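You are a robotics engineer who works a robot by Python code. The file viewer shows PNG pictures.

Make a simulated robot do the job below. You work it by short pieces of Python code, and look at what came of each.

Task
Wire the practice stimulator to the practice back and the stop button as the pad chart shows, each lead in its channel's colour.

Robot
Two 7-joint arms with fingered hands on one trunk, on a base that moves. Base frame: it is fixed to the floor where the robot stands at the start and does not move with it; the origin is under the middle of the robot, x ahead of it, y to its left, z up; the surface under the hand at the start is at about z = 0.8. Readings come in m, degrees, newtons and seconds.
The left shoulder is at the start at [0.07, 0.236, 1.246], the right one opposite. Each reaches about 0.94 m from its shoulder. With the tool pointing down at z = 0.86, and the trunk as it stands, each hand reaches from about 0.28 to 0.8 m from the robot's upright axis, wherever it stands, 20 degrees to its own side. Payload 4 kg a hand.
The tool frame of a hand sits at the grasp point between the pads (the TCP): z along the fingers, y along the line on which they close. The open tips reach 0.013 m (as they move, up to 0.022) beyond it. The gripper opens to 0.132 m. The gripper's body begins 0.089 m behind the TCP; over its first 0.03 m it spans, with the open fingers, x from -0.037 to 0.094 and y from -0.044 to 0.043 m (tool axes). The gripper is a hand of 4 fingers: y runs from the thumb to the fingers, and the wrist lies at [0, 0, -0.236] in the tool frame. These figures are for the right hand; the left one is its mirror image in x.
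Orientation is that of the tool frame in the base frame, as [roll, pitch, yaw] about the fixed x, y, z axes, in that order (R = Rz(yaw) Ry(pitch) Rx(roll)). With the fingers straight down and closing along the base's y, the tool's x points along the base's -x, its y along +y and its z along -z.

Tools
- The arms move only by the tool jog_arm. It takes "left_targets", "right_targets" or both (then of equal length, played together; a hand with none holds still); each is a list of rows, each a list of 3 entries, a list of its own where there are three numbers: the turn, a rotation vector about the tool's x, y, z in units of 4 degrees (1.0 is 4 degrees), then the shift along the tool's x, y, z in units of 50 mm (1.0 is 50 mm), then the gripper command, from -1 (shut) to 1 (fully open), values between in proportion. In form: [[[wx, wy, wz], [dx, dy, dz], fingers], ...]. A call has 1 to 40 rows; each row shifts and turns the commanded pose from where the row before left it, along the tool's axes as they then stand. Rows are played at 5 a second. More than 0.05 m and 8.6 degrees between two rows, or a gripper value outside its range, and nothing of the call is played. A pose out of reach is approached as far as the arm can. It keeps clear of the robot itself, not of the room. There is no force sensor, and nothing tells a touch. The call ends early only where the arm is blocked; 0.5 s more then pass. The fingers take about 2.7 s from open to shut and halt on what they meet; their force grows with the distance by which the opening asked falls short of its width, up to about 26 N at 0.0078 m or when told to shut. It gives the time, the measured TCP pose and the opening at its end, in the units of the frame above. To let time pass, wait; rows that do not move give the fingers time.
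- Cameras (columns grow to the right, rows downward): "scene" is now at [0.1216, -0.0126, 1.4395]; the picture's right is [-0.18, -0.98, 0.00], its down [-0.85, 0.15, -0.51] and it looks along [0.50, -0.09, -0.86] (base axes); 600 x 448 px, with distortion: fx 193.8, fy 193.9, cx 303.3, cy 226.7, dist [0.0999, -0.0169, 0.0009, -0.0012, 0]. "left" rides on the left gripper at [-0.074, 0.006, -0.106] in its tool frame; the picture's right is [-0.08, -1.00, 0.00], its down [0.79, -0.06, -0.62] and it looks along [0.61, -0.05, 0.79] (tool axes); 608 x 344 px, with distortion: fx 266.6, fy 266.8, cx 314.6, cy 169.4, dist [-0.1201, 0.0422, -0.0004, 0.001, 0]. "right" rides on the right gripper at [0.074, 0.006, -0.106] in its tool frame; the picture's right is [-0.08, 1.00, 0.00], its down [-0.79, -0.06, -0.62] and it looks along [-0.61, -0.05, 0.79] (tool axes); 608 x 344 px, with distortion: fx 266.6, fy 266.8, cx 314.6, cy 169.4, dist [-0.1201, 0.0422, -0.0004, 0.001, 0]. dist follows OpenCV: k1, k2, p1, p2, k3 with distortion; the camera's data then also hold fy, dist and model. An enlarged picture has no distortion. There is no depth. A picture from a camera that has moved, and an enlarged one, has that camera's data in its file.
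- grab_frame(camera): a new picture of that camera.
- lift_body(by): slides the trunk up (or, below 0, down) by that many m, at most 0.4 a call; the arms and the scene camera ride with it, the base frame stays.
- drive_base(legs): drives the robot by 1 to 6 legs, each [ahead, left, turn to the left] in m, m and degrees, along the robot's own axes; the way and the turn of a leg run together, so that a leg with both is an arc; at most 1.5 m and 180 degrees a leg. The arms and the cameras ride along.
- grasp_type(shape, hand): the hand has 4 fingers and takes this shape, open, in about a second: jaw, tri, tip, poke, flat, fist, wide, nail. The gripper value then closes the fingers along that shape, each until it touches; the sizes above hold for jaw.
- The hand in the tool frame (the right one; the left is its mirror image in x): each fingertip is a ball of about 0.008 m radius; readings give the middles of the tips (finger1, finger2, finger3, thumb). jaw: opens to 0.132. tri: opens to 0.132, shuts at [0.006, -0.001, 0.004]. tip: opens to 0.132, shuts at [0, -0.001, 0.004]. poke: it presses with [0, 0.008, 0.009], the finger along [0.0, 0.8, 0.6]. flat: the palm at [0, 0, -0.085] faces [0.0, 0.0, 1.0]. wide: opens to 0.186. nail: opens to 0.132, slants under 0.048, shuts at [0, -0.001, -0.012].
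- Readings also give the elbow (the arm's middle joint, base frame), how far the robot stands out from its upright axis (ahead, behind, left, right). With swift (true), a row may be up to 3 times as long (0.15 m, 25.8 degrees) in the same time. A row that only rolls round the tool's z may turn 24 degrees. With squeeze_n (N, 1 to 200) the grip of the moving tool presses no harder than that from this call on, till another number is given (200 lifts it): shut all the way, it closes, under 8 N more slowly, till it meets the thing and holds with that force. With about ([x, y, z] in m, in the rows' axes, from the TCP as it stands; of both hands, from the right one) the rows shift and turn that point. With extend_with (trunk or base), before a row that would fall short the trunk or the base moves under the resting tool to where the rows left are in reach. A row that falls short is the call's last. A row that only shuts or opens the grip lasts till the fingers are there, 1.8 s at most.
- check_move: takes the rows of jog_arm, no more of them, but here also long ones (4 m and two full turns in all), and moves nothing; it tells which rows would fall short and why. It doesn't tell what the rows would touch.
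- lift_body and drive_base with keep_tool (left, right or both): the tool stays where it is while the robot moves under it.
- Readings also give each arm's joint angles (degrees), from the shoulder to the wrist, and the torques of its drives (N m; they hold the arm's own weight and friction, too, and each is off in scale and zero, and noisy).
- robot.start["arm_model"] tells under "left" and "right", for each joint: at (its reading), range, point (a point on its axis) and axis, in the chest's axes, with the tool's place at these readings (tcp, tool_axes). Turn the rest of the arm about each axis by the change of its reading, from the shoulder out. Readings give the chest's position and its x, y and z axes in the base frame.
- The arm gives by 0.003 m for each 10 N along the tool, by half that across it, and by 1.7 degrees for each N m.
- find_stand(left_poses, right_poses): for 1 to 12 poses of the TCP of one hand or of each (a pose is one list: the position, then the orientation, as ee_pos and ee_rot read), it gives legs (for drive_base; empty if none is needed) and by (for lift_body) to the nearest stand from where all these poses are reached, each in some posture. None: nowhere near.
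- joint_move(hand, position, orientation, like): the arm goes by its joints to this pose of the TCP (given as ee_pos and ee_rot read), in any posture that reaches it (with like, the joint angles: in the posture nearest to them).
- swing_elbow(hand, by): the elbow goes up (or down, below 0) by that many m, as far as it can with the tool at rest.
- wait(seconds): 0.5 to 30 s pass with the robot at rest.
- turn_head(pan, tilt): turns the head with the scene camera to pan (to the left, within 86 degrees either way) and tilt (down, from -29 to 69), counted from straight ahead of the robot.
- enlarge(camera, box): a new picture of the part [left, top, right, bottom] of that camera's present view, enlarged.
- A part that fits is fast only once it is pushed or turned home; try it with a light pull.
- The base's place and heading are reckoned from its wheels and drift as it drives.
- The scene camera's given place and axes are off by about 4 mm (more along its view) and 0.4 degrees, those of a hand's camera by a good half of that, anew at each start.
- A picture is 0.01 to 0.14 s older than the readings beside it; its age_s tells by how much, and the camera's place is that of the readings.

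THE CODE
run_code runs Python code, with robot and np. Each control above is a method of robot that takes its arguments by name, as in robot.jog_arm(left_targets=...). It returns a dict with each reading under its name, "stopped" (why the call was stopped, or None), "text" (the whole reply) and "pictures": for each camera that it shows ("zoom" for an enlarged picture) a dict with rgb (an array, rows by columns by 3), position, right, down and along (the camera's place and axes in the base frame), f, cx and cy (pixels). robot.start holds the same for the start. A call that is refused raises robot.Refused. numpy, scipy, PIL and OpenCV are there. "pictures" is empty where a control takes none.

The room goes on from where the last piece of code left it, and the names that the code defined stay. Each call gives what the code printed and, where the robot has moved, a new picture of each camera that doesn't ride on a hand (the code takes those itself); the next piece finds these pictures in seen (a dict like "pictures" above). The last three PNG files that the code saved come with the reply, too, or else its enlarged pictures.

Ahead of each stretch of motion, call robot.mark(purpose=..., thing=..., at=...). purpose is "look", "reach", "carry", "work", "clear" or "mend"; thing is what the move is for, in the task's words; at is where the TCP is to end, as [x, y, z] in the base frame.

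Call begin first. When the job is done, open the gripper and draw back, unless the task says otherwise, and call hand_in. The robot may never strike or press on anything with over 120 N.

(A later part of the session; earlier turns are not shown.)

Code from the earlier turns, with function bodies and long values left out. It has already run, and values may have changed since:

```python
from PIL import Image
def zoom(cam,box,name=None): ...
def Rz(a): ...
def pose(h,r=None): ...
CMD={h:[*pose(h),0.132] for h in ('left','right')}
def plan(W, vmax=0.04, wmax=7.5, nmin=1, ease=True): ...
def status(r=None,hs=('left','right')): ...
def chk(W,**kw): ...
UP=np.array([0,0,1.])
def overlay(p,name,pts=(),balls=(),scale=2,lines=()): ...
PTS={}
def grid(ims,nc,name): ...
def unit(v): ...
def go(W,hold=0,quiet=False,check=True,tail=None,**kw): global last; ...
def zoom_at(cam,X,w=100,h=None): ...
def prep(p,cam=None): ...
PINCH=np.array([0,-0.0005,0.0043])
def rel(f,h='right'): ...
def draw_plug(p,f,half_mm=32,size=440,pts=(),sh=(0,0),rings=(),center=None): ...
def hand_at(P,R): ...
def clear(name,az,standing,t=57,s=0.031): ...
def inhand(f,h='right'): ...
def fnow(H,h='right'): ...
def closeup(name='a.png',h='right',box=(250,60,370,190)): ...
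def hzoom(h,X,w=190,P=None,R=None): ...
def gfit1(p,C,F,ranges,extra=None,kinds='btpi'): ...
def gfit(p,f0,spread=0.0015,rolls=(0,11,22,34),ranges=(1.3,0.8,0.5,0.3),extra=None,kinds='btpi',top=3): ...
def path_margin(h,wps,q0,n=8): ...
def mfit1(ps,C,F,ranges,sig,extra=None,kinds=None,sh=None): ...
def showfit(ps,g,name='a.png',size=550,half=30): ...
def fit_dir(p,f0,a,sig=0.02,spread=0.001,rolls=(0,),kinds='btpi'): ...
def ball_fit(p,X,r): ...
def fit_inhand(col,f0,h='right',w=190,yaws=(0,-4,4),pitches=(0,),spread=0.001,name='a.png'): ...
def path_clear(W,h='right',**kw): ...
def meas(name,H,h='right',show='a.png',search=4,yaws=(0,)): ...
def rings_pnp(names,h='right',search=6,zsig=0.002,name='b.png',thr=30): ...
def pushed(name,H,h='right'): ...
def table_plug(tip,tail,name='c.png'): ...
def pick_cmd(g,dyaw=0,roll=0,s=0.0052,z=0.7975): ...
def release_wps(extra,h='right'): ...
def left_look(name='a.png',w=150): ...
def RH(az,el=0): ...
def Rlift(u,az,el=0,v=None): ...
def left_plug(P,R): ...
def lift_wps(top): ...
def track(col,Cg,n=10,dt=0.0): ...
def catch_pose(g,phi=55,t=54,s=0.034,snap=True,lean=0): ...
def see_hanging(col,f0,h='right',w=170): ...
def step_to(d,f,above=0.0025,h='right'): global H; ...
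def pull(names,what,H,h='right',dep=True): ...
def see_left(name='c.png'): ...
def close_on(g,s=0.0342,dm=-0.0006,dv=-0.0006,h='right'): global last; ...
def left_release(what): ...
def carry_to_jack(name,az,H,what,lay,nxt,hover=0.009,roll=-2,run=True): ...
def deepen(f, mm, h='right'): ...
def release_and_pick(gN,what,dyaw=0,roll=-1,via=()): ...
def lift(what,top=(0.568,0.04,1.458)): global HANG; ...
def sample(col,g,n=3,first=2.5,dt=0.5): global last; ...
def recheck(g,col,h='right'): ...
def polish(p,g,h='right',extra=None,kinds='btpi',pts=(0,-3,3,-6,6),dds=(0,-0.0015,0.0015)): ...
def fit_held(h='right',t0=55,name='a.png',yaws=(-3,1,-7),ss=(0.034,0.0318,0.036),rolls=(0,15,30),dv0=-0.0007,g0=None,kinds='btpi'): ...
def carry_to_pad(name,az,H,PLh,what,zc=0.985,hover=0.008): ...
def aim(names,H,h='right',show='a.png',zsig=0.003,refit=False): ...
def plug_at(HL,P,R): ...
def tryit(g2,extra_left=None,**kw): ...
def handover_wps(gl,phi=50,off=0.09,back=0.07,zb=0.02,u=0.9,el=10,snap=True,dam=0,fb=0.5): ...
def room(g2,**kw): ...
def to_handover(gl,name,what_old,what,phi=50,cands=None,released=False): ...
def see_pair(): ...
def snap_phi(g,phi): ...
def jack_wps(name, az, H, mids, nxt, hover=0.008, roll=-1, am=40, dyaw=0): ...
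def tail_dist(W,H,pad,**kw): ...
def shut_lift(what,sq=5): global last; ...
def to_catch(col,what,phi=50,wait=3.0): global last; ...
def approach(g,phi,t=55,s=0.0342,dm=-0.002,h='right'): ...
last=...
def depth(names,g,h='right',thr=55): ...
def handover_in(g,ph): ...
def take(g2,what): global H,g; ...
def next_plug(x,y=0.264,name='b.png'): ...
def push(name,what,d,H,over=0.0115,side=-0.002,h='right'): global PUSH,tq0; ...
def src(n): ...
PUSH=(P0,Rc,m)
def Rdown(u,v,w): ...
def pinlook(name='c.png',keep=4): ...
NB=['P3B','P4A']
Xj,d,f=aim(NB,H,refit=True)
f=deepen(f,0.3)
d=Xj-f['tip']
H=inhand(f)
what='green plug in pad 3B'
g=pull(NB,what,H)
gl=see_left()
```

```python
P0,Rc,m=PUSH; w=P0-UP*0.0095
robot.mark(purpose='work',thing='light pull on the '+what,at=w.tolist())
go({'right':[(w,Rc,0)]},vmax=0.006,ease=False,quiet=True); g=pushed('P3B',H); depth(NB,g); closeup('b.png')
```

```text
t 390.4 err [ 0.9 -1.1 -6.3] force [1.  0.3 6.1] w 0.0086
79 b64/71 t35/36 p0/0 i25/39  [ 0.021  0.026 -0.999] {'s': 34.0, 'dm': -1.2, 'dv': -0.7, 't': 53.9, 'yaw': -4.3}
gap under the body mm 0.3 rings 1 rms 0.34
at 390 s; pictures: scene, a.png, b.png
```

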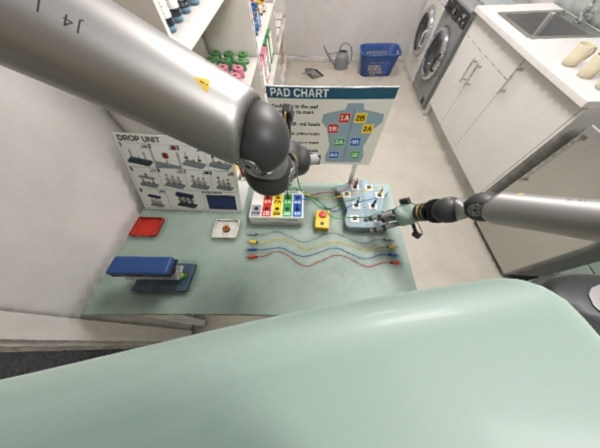

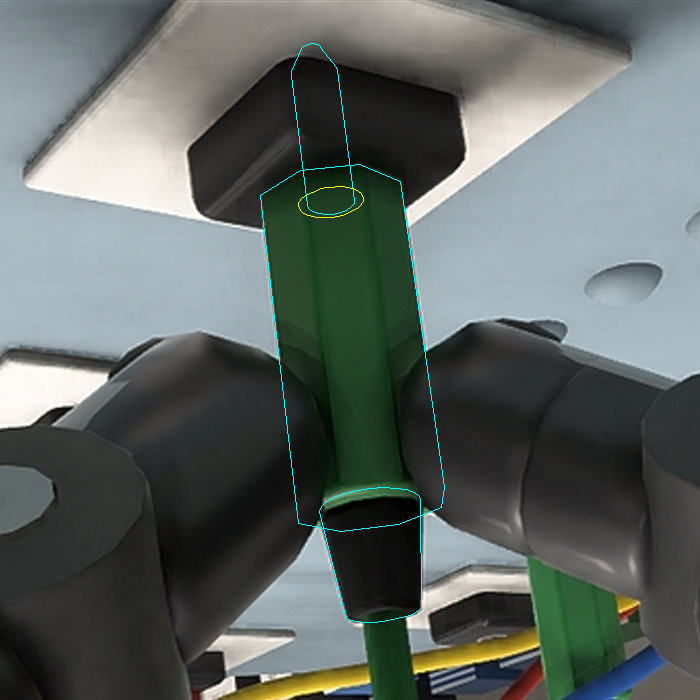

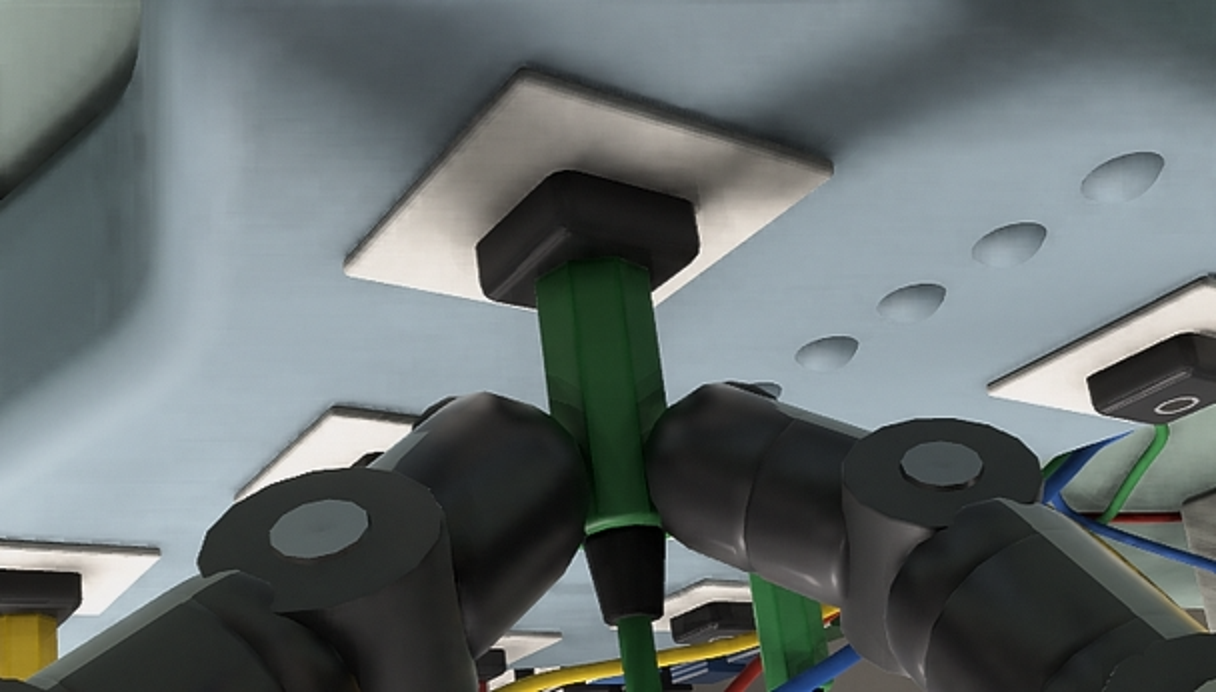

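```python
def cat(A,B,L=0.575,n=60):
    from scipy.optimize import brentq
    h=np.linalg.norm((B-A)[:2]); v=B[2]-A[2]; r=np.sqrt(max(L*L-v*v,h*h*1.0001))/h
    k=brentq(lambda k:np.sinh(k)/k-r,1e-4,30); c=h/(2*k); x0=h/2-c*np.arctanh(v/L)
    x=np.linspace(0,h,n); z=c*(np.cosh((x-x0)/c)-np.cosh(x0/c))
    X=A+np.outer(x/h,np.r_[(B-A)[:2],0]); X[:,2]+=z; return X
def cable_gap(W,K,h='right',**kw):
    pp,rr=plan(W,**kw)[1][h]; out=[]
    for P,R in zip(pp,rr):
        X,r=hand_at(P,R); D=np.linalg.norm(X[:,None]-K[None],axis=2)-r[:,None]; out.append(D.min())
    return (np.array(out)*1000).round().astype(int).tolist()
A=PTS['P3B']+[0,0.02,0.065]; B=gl['tail']-gl['a']*0.02
K=cat(A,B,L=0.51)
ps=prep(zoom_at('scene',np.array([0.66,-0.12,0.95]),200)); overlay(ps,'a.png',pts=list(K[::4]))
rw,rest,ph,Pr=handover_wps(gl,45,zb=0.0,dam=-25); print(ph)
for P,R,w in rw+rest: print(P.round(3),R[:,2].round(2),R[:,1].round(2))
print(cable_gap({'right':rw+rest},K))
```

```text
39.87298482003992
[ 0.687 -0.29   0.877] [ 0.43  0.44 -0.79] [-0.64  0.76  0.08]
[ 0.686 -0.291  0.879] [ 0.43  0.44 -0.79] [-0.64  0.76  0.08]
[ 0.653 -0.323  0.928] [ 0.43  0.44 -0.79] [-0.64  0.76  0.08]
[ 0.591 -0.184  1.032] [0.29 0.95 0.14] [ 0.05 -0.17  0.98]
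[ 0.572 -0.005  1.178] [0.72 0.4  0.57] [ 0.61 -0.75 -0.25]
[0.608 0.023 1.18 ] [0.78 0.32 0.54] [ 0.58 -0.69 -0.43]
[25, 25, 33, 54, 62, 69, 73, 75, 77, 79, 82, 86, 91, 94, 96, 99, 105, 113, 114, 111, 110, 112, 118, 127, 131, 125, 119, 113, 106, 98, 90, 81, 73, 66, 57, 41, 35]
at 390 s; pictures: a.png
```

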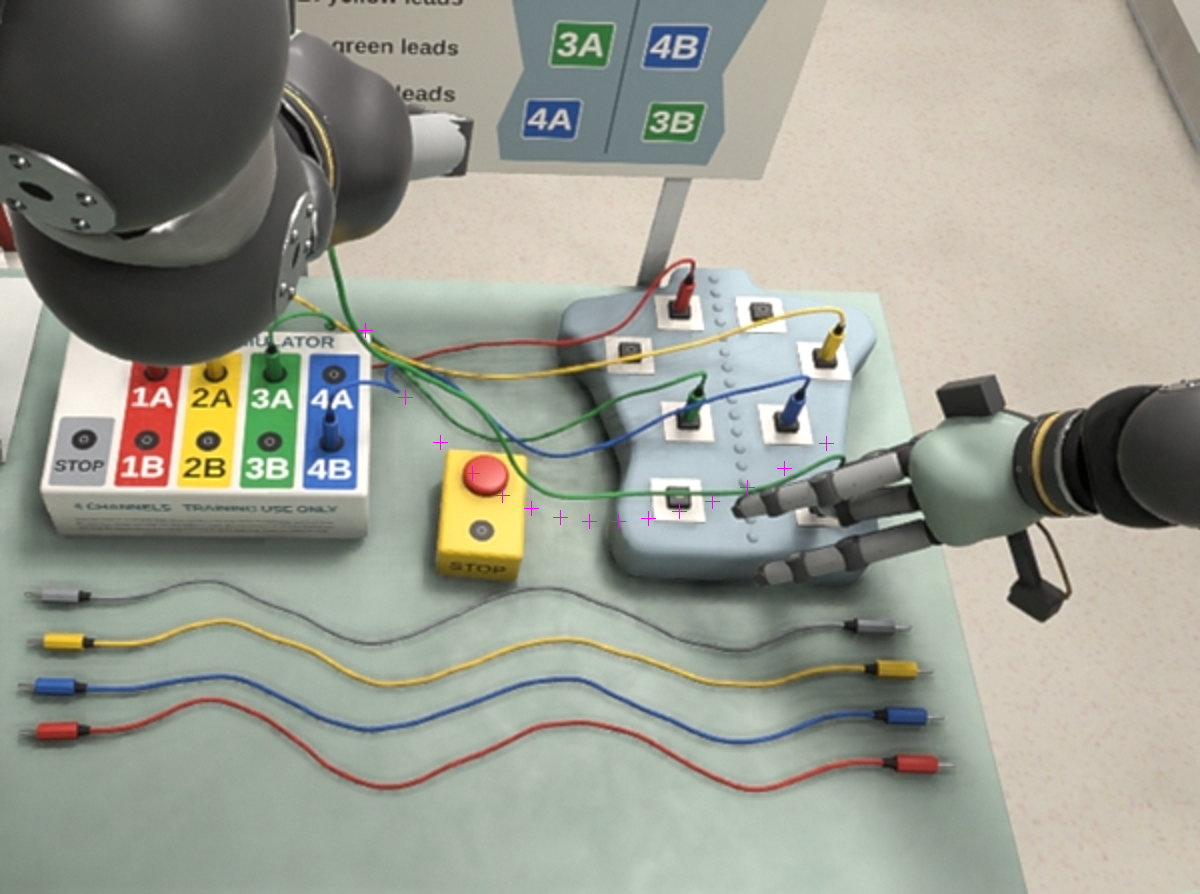

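```python
g,ph=to_handover(gl,'P3B','green plug in pad 3B','other plug of the green lead',phi=45)
```

```text
{'zb': 0.0, 'dam': -25}
max x 0.673 min z 0.911 hands gap 16 rows 33
t 399.2 phi 40 [12.0, 33.2, -72.9, 119.4, 68.4, 13.3, 128.9] [0.3275, -0.3612, 1.0543]
158 ['156/177', '79/93'] [[-0.0, -0.0], [0.0, -1.7]] vs left cam [-2.   0.4  2.3] [ 0.521 -0.098  0.848] {'s': 37.2, 'dm': -28.0, 'dv': 3.5, 't': 56.3, 'yaw': 0.3}
at 399 s; pictures: scene, c.png, a.png
```

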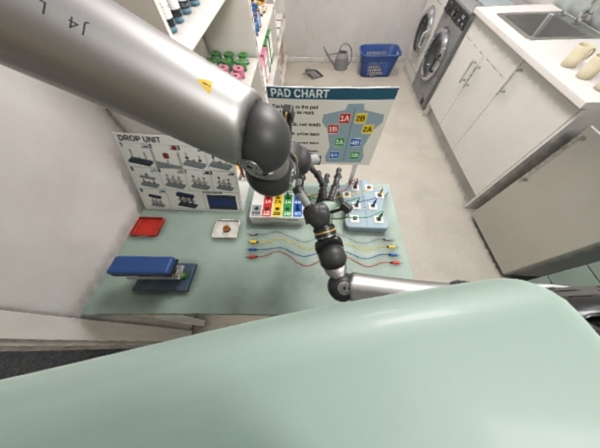

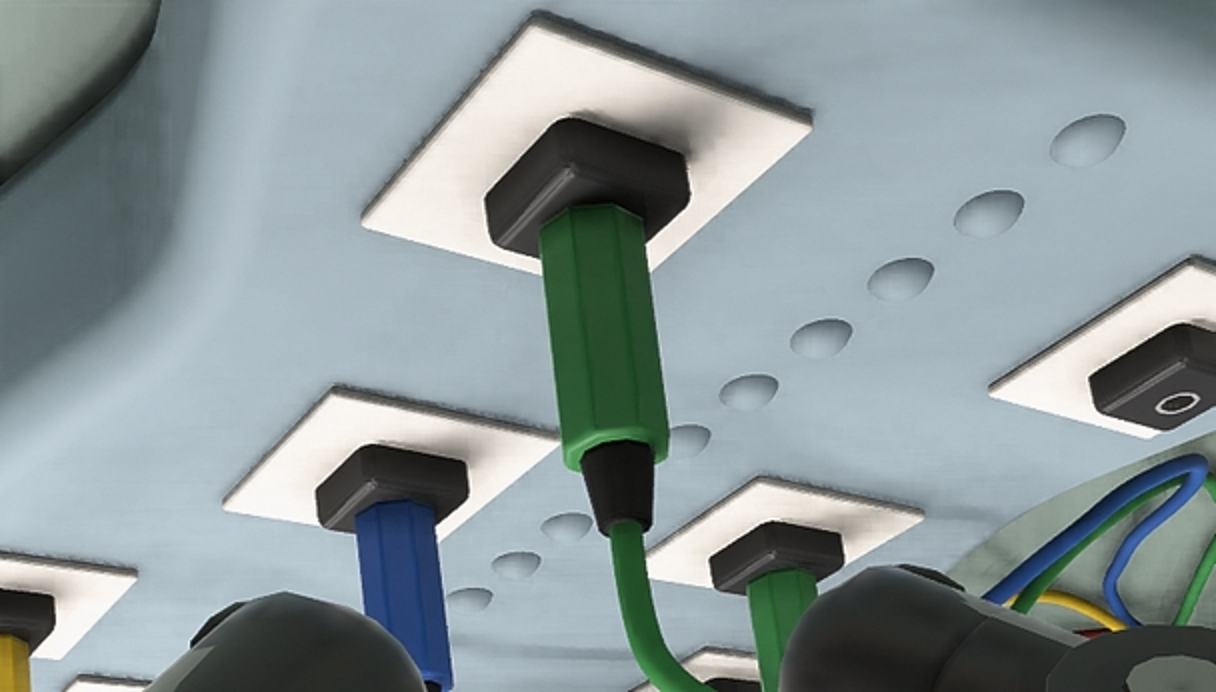

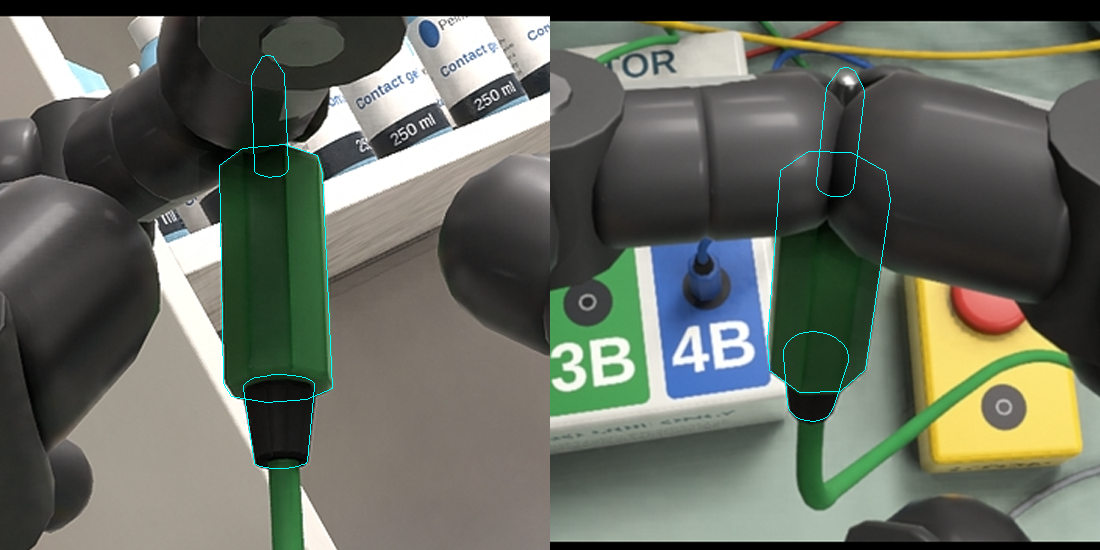

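```python
robot.mark(purpose='reach',thing='other plug of the green lead',at=(g['tip']-g['a']*0.0345).tolist())
g1,g2=handover_in(g,ph)
```

```text
one cam 86 b84/90 t19/29 p0/0 i35/37  {'s': 34.0, 'dm': -3.6, 'dv': 0.3, 't': 53.5, 'yaw': -0.2}
two cams 145 ['147/172', '73/97'] [[-0.0, -0.0], [-0.7, -1.0]] {'s': 33.5, 'dm': -1.1, 'dv': 0.0, 't': 55.7, 'yaw': -0.3}
at 400 s; pictures: scene, a.png
```

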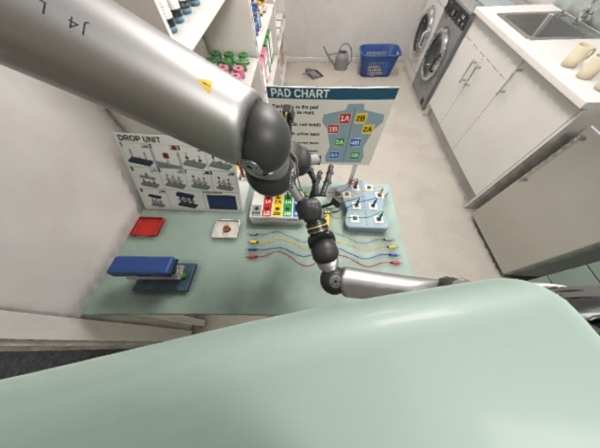

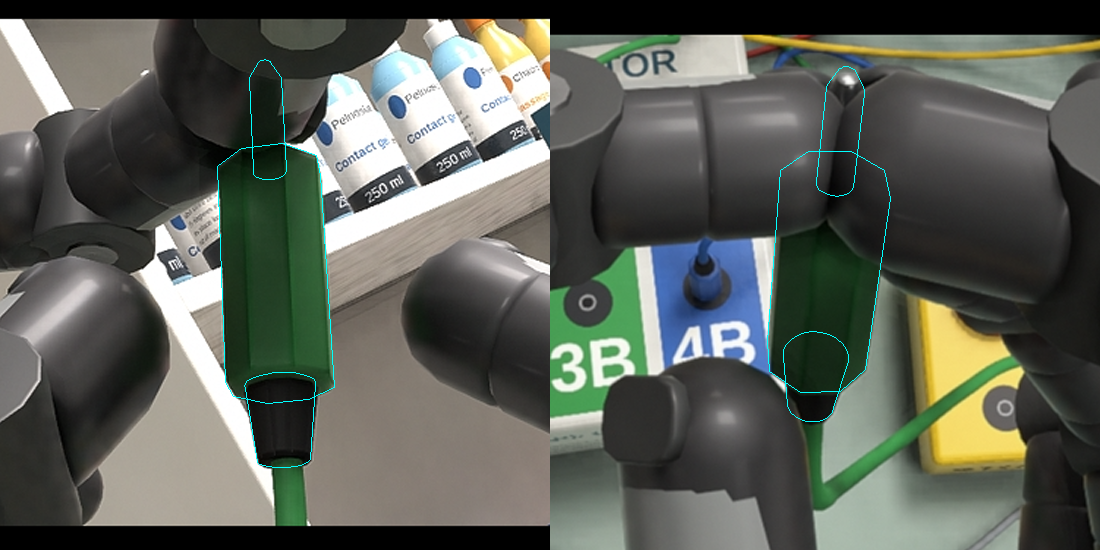

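```python
def take(g2,what,dm=0.0003):
    global g,H
    close_on(g2,s=0.0342,dm=dm)
    assert 0.0065<last['right_grip_width']<0.011
    left_release(what); g=fit_held(); H=inhand(g)
take(g2,'other plug of the green lead',dm=0.0004)
tipN,tailN=next_plug(0.511)
standing=['J1A','J2A','J3A','J4B']
for az in (-10,5,20,35,50): print(az,np.round(clear('J3B',az,standing,t=55,s=0.034)))
```

```text
shift [ 0.2  1.6 -0.8]
t 402.8 w 0.0072
[(78, np.float64(60.5)), (76, np.float64(59.5)), (76, np.float64(59.5)), (76, np.float64(59.7))] b75/88 t19/31 p23/30 i24/29  {'s': 35.2, 'dm': 0.6, 'dv': -1.9, 't': 60.5, 'yaw': -2.2}
next 61 b62/62 t15/15 p0/0 i0/0  [0.5114 0.2599 0.8052] [-0.075  0.997 -0.   ]
-10 [16.  9. -2.]
5 [23. 22.  1.]
20 [16. 15. 12.]
35 [ 8.  4. 22.]
50 [ 2. -7. 30.]
at 405 s; pictures: scene, a.png, b.png
```

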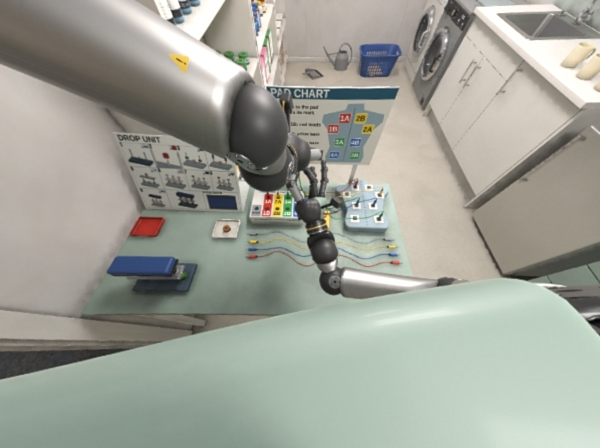

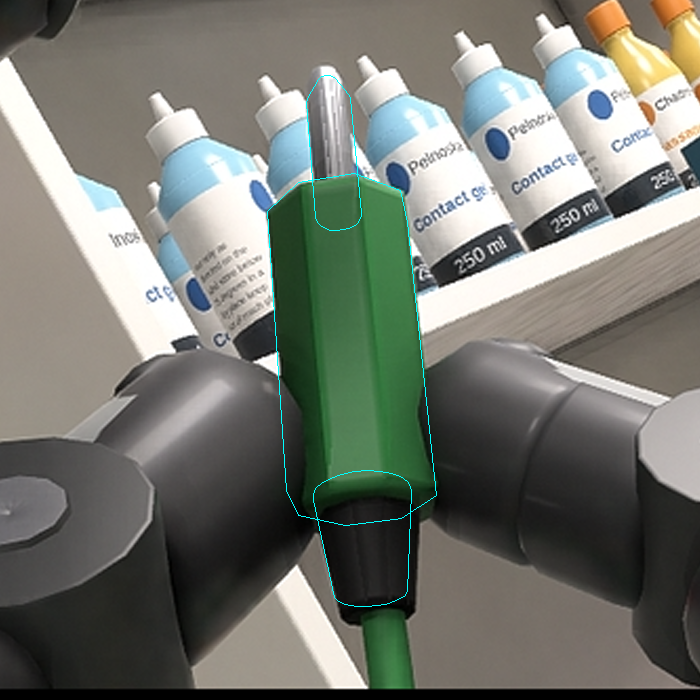

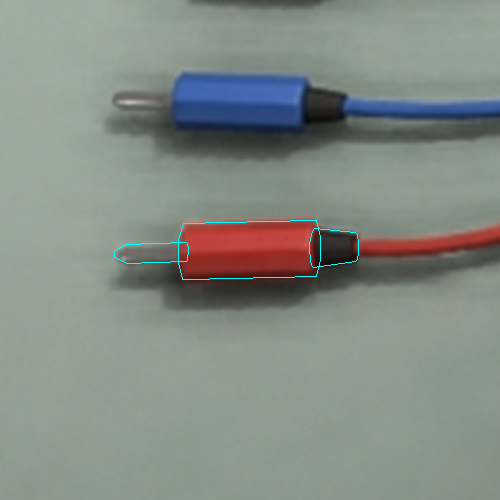

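```python
def fit_wide(h='right',name='a.png',dms=(-0.002,0.001,0.004),ts=(52,56),ss=(0.0325,0.0345),yaws=(-4,),rolls=(0,15,30),kinds='btpi',dv0=-0.0007):
    P,R=pose(h); G=P+R@PINCH; out=[]
    def ex(C,F):
        d=G-C; aa=F[:,2]; mm=unit(np.cross(aa,R[:,1])); return np.array([(d@mm)/0.005,(d@np.cross(mm,aa)-dv0)/0.0015,(np.degrees(np.arcsin(aa@R[:,2]))-54)/5])
    p=hzoom(h,G+R@np.array([0.57,0,0.82])*0.010,200)
    for t0 in ts:
      for y in yaws:
        a=R@unit([np.cos(np.radians(t0)),np.tan(np.radians(y)),np.sin(np.radians(t0))]); m=unit(np.cross(a,R[:,1])); v=np.cross(m,a)
        for s in ss:
          for dm in dms:
            for r0 in rolls:
                g=gfit1(p,G+a*(s-0.02675)-v*dv0-m*dm,np.stack([m,np.cross(a,m),a],1)@Rz(r0),(1.6,1.0,0.6,0.35),ex,kinds)
                if g: out.append(g)
    out.sort(key=lambda g:-g['score']); o2=polish(p,out[0],h,ex,kinds); g=o2[0]
    print([(round(x['score']),round(float(np.degrees(np.arcsin(x['a']@R[:,2]))),1)) for x in o2[:8:2]],g['n'],end=' '); rel(g,h)
    if name: draw_plug(p,g,size=700,half_mm=28).save(name)
    return g
g=fit_wide(); H=inhand(g)
```

```text
[(53, 55.5), (52, 52.6), (52, 54.3), (52, 52.5)] b28/46 t27/34 p25/30 i22/35  {'s': 33.2, 'dm': 2.5, 'dv': -1.6, 't': 55.5, 'yaw': -5.4}
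at 405 s; pictures: a.png
```

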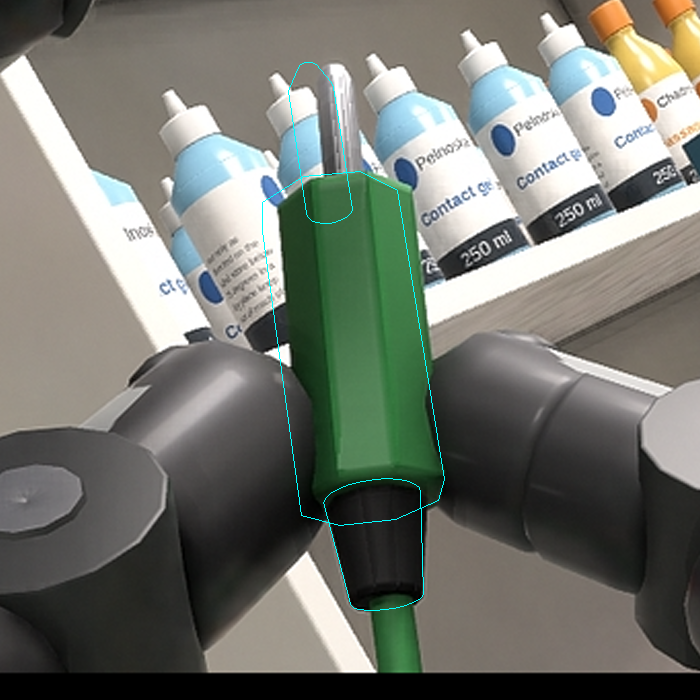

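```python
g=fit_wide(dms=(0.0015,0.003,0.0045),yaws=(-2,),dv0=-0.0022,ts=(53,57),ss=(0.033,0.0345)); H=inhand(g); print(last['right_fingertips'])
```

```text
[(99, 56.9), (99, 56.9), (99, 56.9), (99, 56.9)] b78/87 t33/36 p21/42 i32/33  {'s': 33.2, 'dm': 2.7, 'dv': -2.2, 't': 56.9, 'yaw': -2.7}
[[0.0236, 0.0787, 0.0045], [-0.0005, 0.0122, 0.0054], [-0.0229, 0.077, 0.0036], [0.0009, -0.0112, 0.0025]]
at 405 s; pictures: a.png
```

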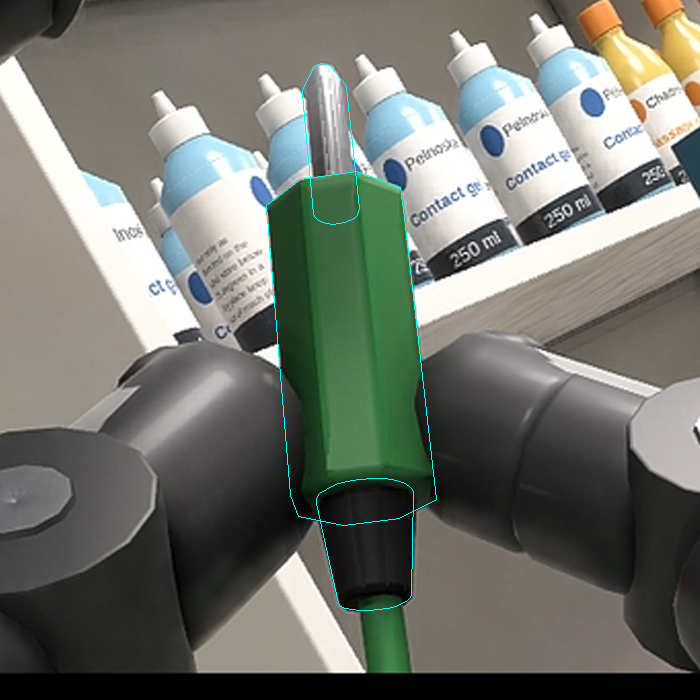

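```python
P,R=pose('right'); z1=zoom('right',[250,90,370,190]); t1=last['t']
last=robot.wait(seconds=1.5); z2=zoom('right',[250,90,370,190])
def refit(H,name='a.png',h='right',kinds='btpi'):
    P,R=pose(h); G=P+R@PINCH; f=fnow(H,h); p=hzoom(h,G+R@np.array([0.57,0,0.82])*0.010,200)
    ex=lambda C,F:np.r_[(C-f['C'])/0.003,np.cross(F[:,2],f['a'])/0.06]
    g=gfit(p,f,spread=0.0008,rolls=(0,),extra=ex,kinds=kinds); g=polish(p,g,h,ex,kinds)[0]; print(round(g['score']),g['n'],end=' '); rel(g,h)
    if name: draw_plug(p,g,size=700,half_mm=28).save(name)
    return g
g=refit(H); H=inhand(g); print(last['right_grip_width'])
grid([Image.fromarray(z['rgb']).crop((350,0,900,690)).resize((550,690)) for z in (z1,z2)],2,'b.png')
```

```text
100 b80/93 t33/36 p21/42 i32/33  {'s': 33.2, 'dm': 2.6, 'dv': -2.2, 't': 56.9, 'yaw': -2.7}
0.0074
at 406 s; pictures: scene, a.png, b.png
```

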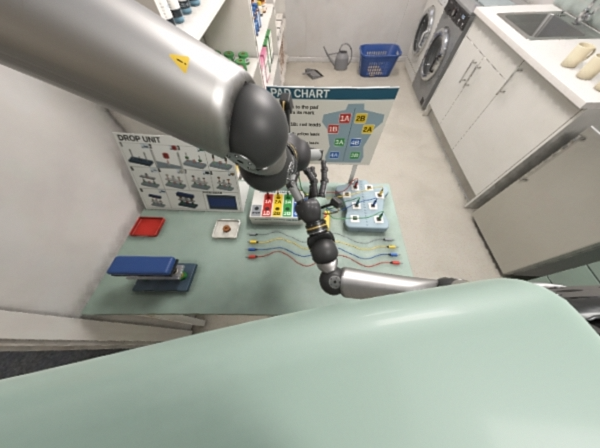

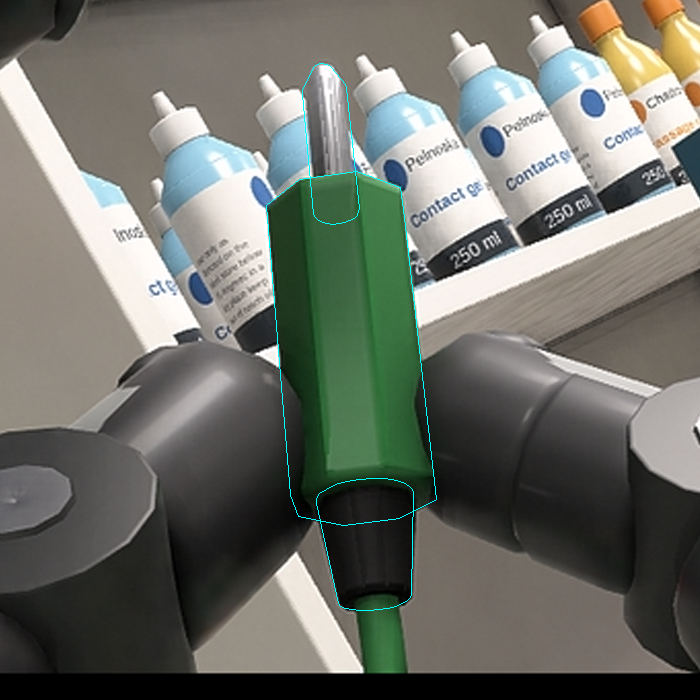

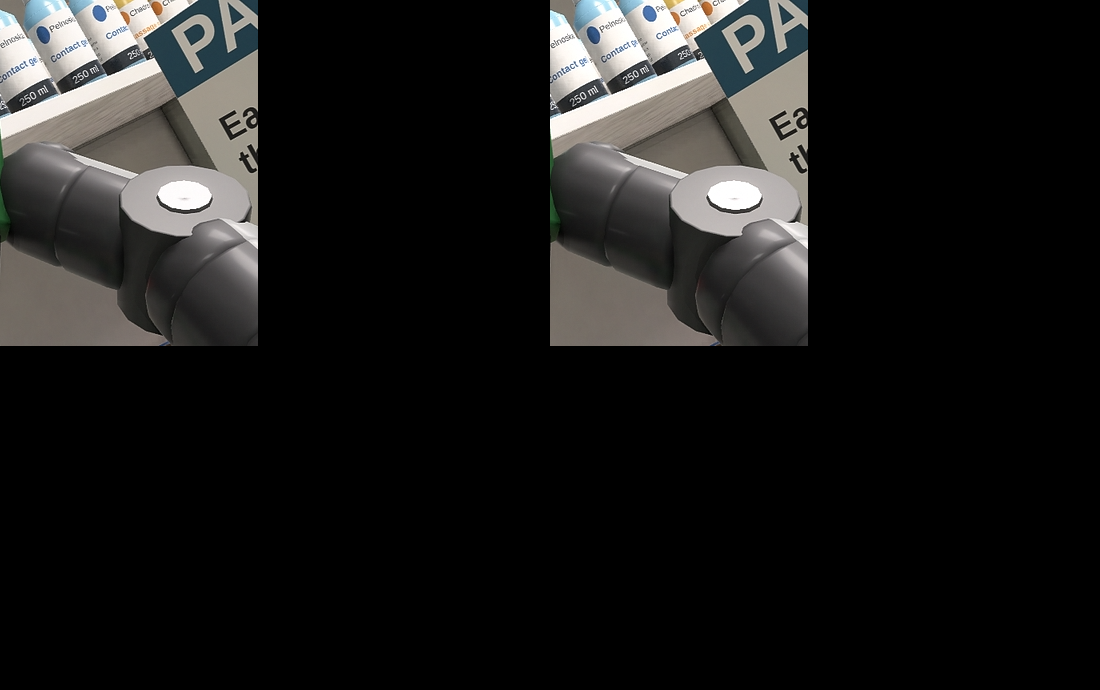

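```python
status(); print({k:np.round(v,3) for k,v in H.items() if k in('tip','a')})
for az in (10,15,20,25): print(az,np.round(clear('J3B',az,standing,t=57,s=0.033)))
Pc=CMD['right'][0]
mids=[(Pc+[0.025,-0.025,-0.02],0.25),((0.73,-0.01,1.13),1.0),((0.795,0.0,1.07),1.8),((0.80,0.0,0.99),2.0),((0.765,0.05,0.965),2.0)]
W=jack_wps('J3B',20,H,mids,(tipN,tailN),dyaw=4)
path_clear(W,vmax=0.045,wmax=8); tail_dist(W,H,'P3B',vmax=0.045,wmax=8); r=chk(W,vmax=0.045,wmax=8)
def stand_gap(W,standing,h='right',**kw):
    pp,rr=plan(W,**kw)[1][h]; out=[]
    for P,R in zip(pp,rr):
        X,r=hand_at(P,R); X=np.vstack([X,plug_at(H,P,R)['tip']]); r=np.r_[r,0.002]
        out.append(min((np.hypot(np.linalg.norm(X[:,:2]-PTS[n][:2],axis=1),np.maximum(0,X[:,2]-PTS[n][2]-0.055))-r-0.003).min() for n in standing))
    print('gap to standing plugs and their cable bows',(np.array(out)*1000).round().astype(int).tolist()[-16:])
stand_gap(W,standing,vmax=0.045,wmax=8)
```

```text
t 406.4 stopped None chest [0.1048, -0.0007, 1.3515]
left [0.6377 0.0441 1.2229] err mm [-1.2  2.1 -0.6] deg [-0.   0.1  0.3] w 0.0088 q [131.7, 6.0, -113.7, 127.4, -58.8, -35.2, -80.8]
    tips [[-22.9, 103.4, -12.0], [-0.1, 11.6, -10.9], [23.2, 101.2, -12.7], [0.5, -13.8, -13.1]] tq [14.71, 3.02, 5.93, -3.6, -0.38, -0.99, -0.16]
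right [0.6241 0.0432 1.1742] err mm [ 0.2 -3.3 -1.3] deg [ 0.5  0.1 -0.1] w 0.0074 q [13.8, 29.6, -71.7, 115.5, 66.5, 11.3, 129.8]
    tips [[23.6, 78.7, 4.5], [-0.5, 12.2, 5.4], [-22.9, 77.0, 3.6], [0.9, -11.2, 2.5]] tq [9.19, -0.26, 2.37, 5.44, 0.38, 1.27, 0.05]
{'tip': array([0.02 , 0.   , 0.031]), 'a': array([ 0.544, -0.048,  0.838])}
10 [21. 23.  5.]
15 [19. 19.  9.]
20 [16. 16. 12.]
25 [14. 12. 16.]
max x 0.884 min z 0.89 hands gap 36 rows 36
tail to tail max 0.435
36 rows: every row is in reach
left fingertips at the last pose, as now bent (base frame): [[0.405, 0.267, 0.849], [0.498, 0.257, 0.847], [0.413, 0.221, 0.849], [0.524, 0.261, 0.848]]
right fingertips at the last pose, as now bent (base frame): [[0.642, 0.115, 0.893], [0.711, 0.111, 0.902], [0.657, 0.15, 0.918], [0.732, 0.102, 0.902]]
gap to standing plugs and their cable bows [185, 178, 171, 165, 158, 152, 146, 139, 122, 91, 66, 49, 27, 34, 27, 21]
at 406 s; pictures: scene
```

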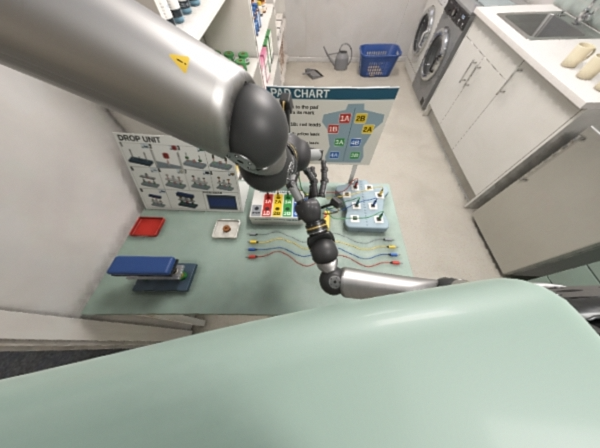

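```python
what='green plug to jack 3B'
robot.mark(purpose='carry',thing=what,at=W['right'][-1][0].tolist())
go(W,vmax=0.045,wmax=8,quiet=True); print(last['t'],last['right_joint angles'],last['right_grip_width'])
g=refit(H,name=None); H=inhand(g)
NB=['J3B','J2B','J1B','J4A']
Xj,d,f=aim(NB,H)
overlay(prep(zoom_at('scene',np.array([0.74,-0.06,0.85]),170)),'c.png')
```

```text
414.6 [89.7, 25.6, -125.8, 85.3, -20.6, 2.5, 5.7] 0.0076
98 b75/84 t32/36 p27/53 i30/32  {'s': 33.7, 'dm': 2.9, 'dv': -2.4, 't': 55.8, 'yaw': -4.3}
J3B 72 [0.5 0.5 0. ]; J2B 90 [ 0.6 -0.1  0. ]; J1B 90 [ 0.5 -0.2  0. ]; J4A 78 [0.5 0.7 0. ]; 
 offset mm [ 0.8  0.9 -0.5] +- [0.1 0.1 0.1] yaw 0.07 rms 0.53
tip->ring mm [-4.1 -0.2 -5.9] tilt 1.5
at 415 s; pictures: scene, b.png, a.png, c.png
```

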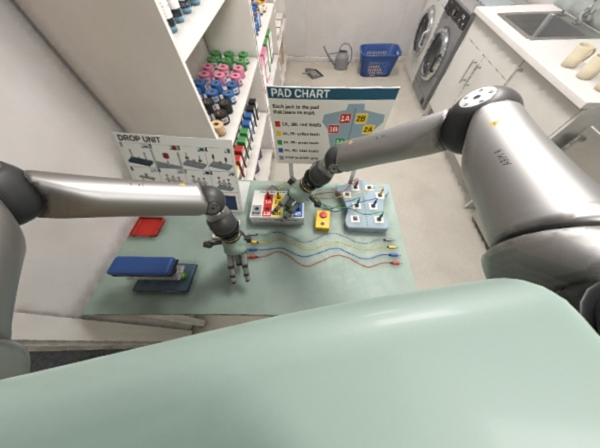

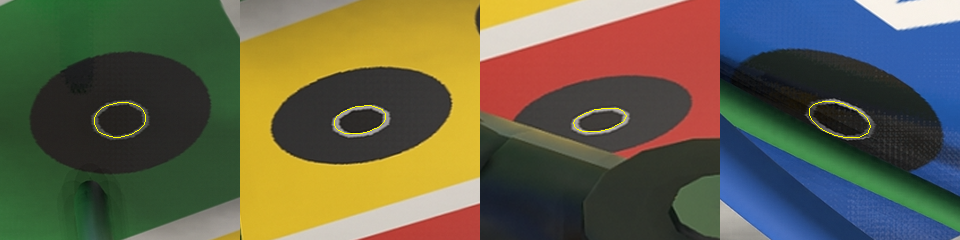

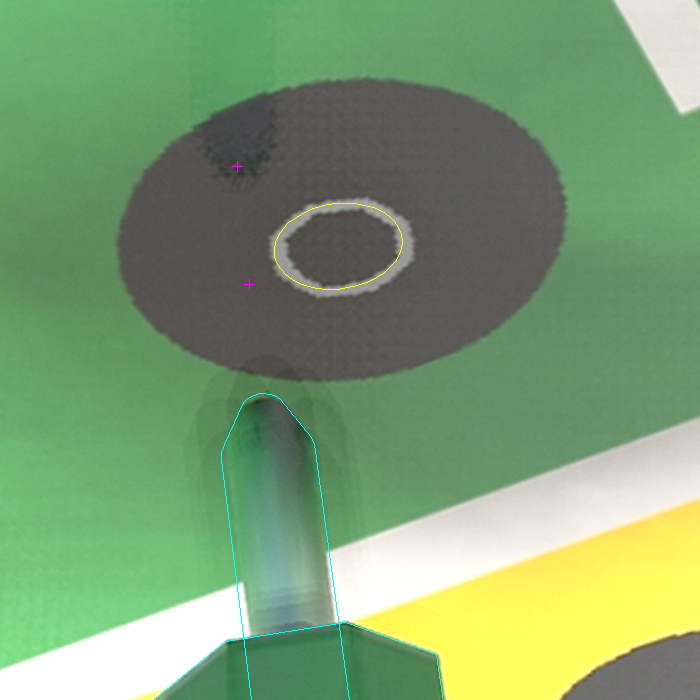

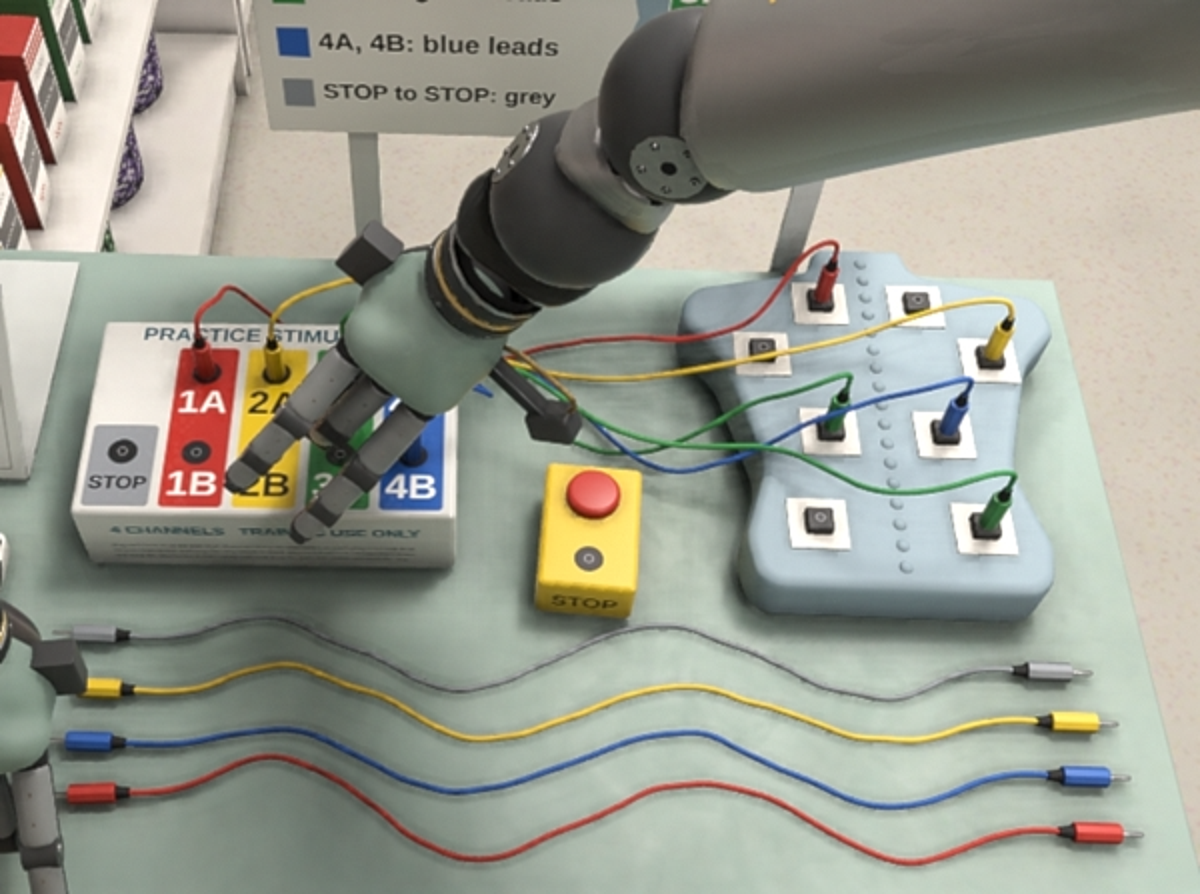

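```python
NB=['J3B','J2B','J1B']
f=deepen(f,0.7); step_to(Xj-f['tip'],f,above=0.0025)
Xj,d,f=aim(NB,H)
```

```text
J3B 71 [-0.9 -0.3  0. ]; J2B 90 [-0.8 -1.   0. ]; J1B 20 [  0.9 -13.7   0. ]; 
 offset mm [-0.1  1.6 -1.6] +- [0.3 0.7 0.5] yaw -0.08 rms 0.22
tip->ring mm [ 1.2  2.3 -5. ] tilt 1.6
at 415 s; pictures: scene, b.png, a.png
```

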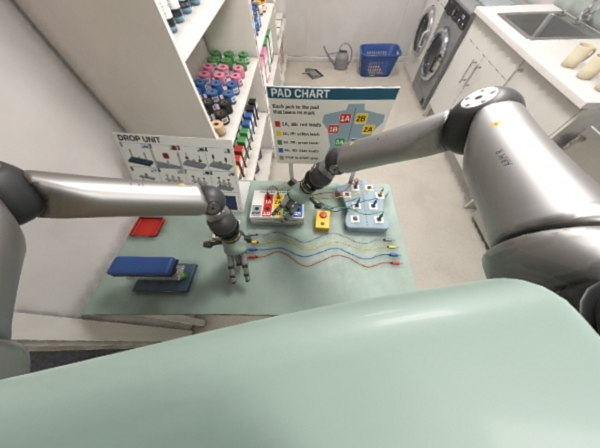

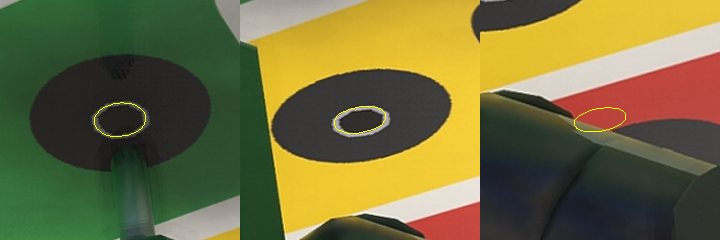

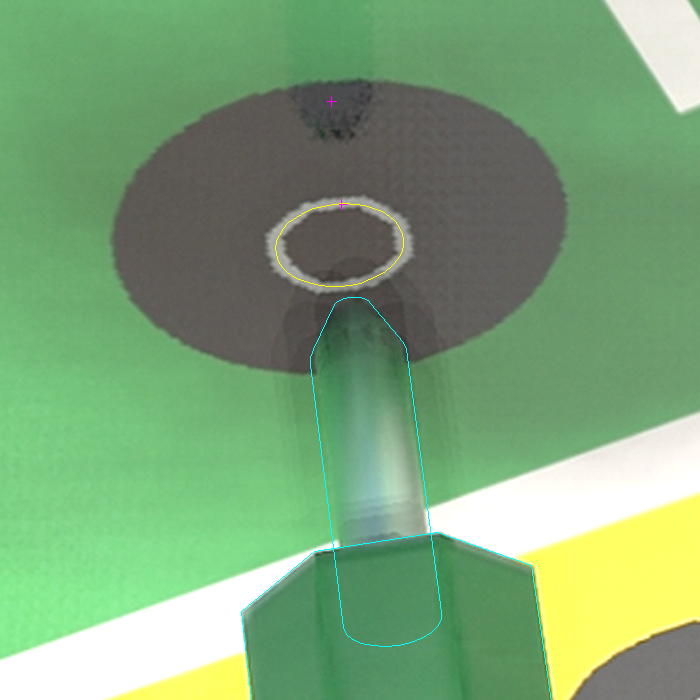

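```python
f=deepen(f,1.4); d=Xj-f['tip']; print((d*1000).round(1)); what='green plug in jack 3B'
g=push('J3B',what,d,H,side=-0.0025); depth(['J3B','J2B','J4A','J1B'],g); closeup('c.png')
```

```text
[ 0.8  1.2 -4.2]
t 417.1 err [5.3 2.9 9.5] force [ -1.   -1.  -14.6] w 0.0082
77 b76/90 t33/36 p0/0 i33/37  [ 0.025  0.005 -1.   ] {'s': 32.0, 'dm': 3.6, 'dv': -2.8, 't': 56.5, 'yaw': -4.1}
no free ring in view
at 417 s; pictures: scene, a.png, b.png, c.png
```

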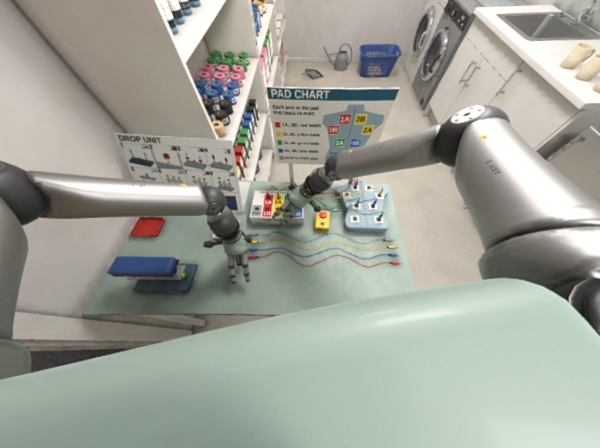

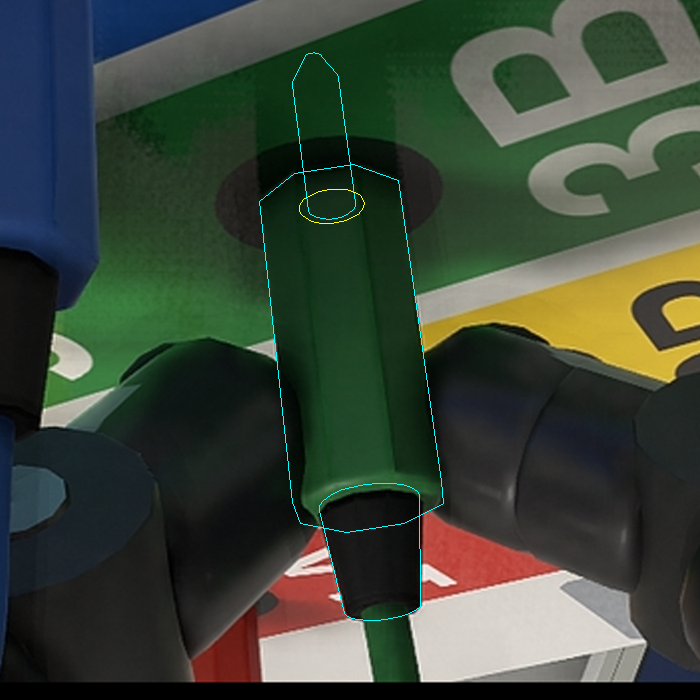

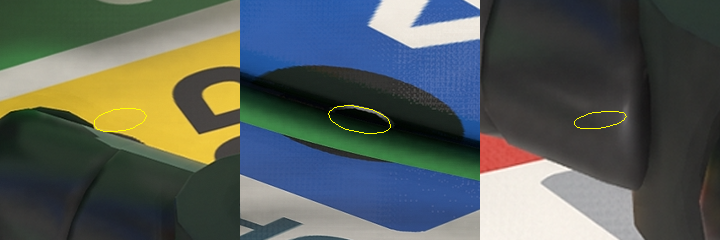

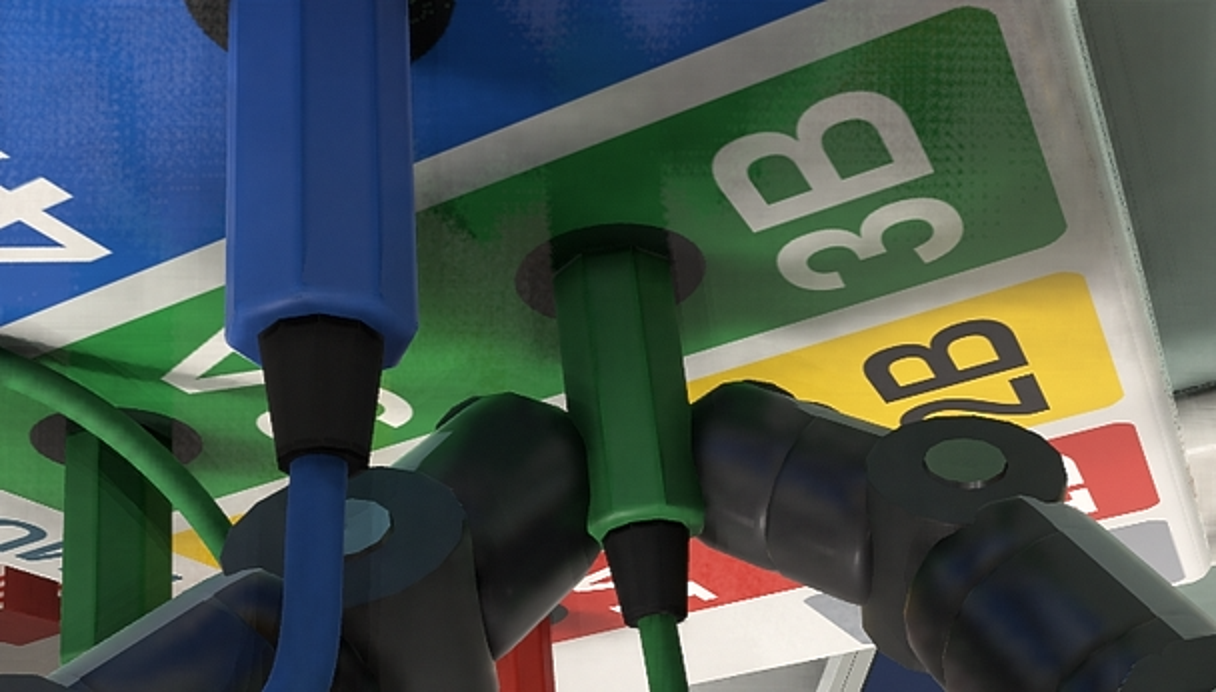

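```python
g=pull(['J3B'],what,H,dep=False); closeup('b.png')
gN=table_plug(tipN,tailN)
```

```text
t 418.0 err [ 3.2  0.3 -3.2] force [-2.  -1.8  2.5] w 0.0082
77 b76/89 t34/36 p0/0 i28/33  [ 0.025 -0.001 -1.   ] {'s': 33.5, 'dm': 3.2, 'dv': -2.5, 't': 56.9, 'yaw': -4.4}
table plug 86 b67/70 t17/17 p27/42 i31/31  tip [0.512  0.2611 0.8067] a [-0.085  0.996  0.022]
at 418 s; pictures: scene, a.png, b.png, c.png
```

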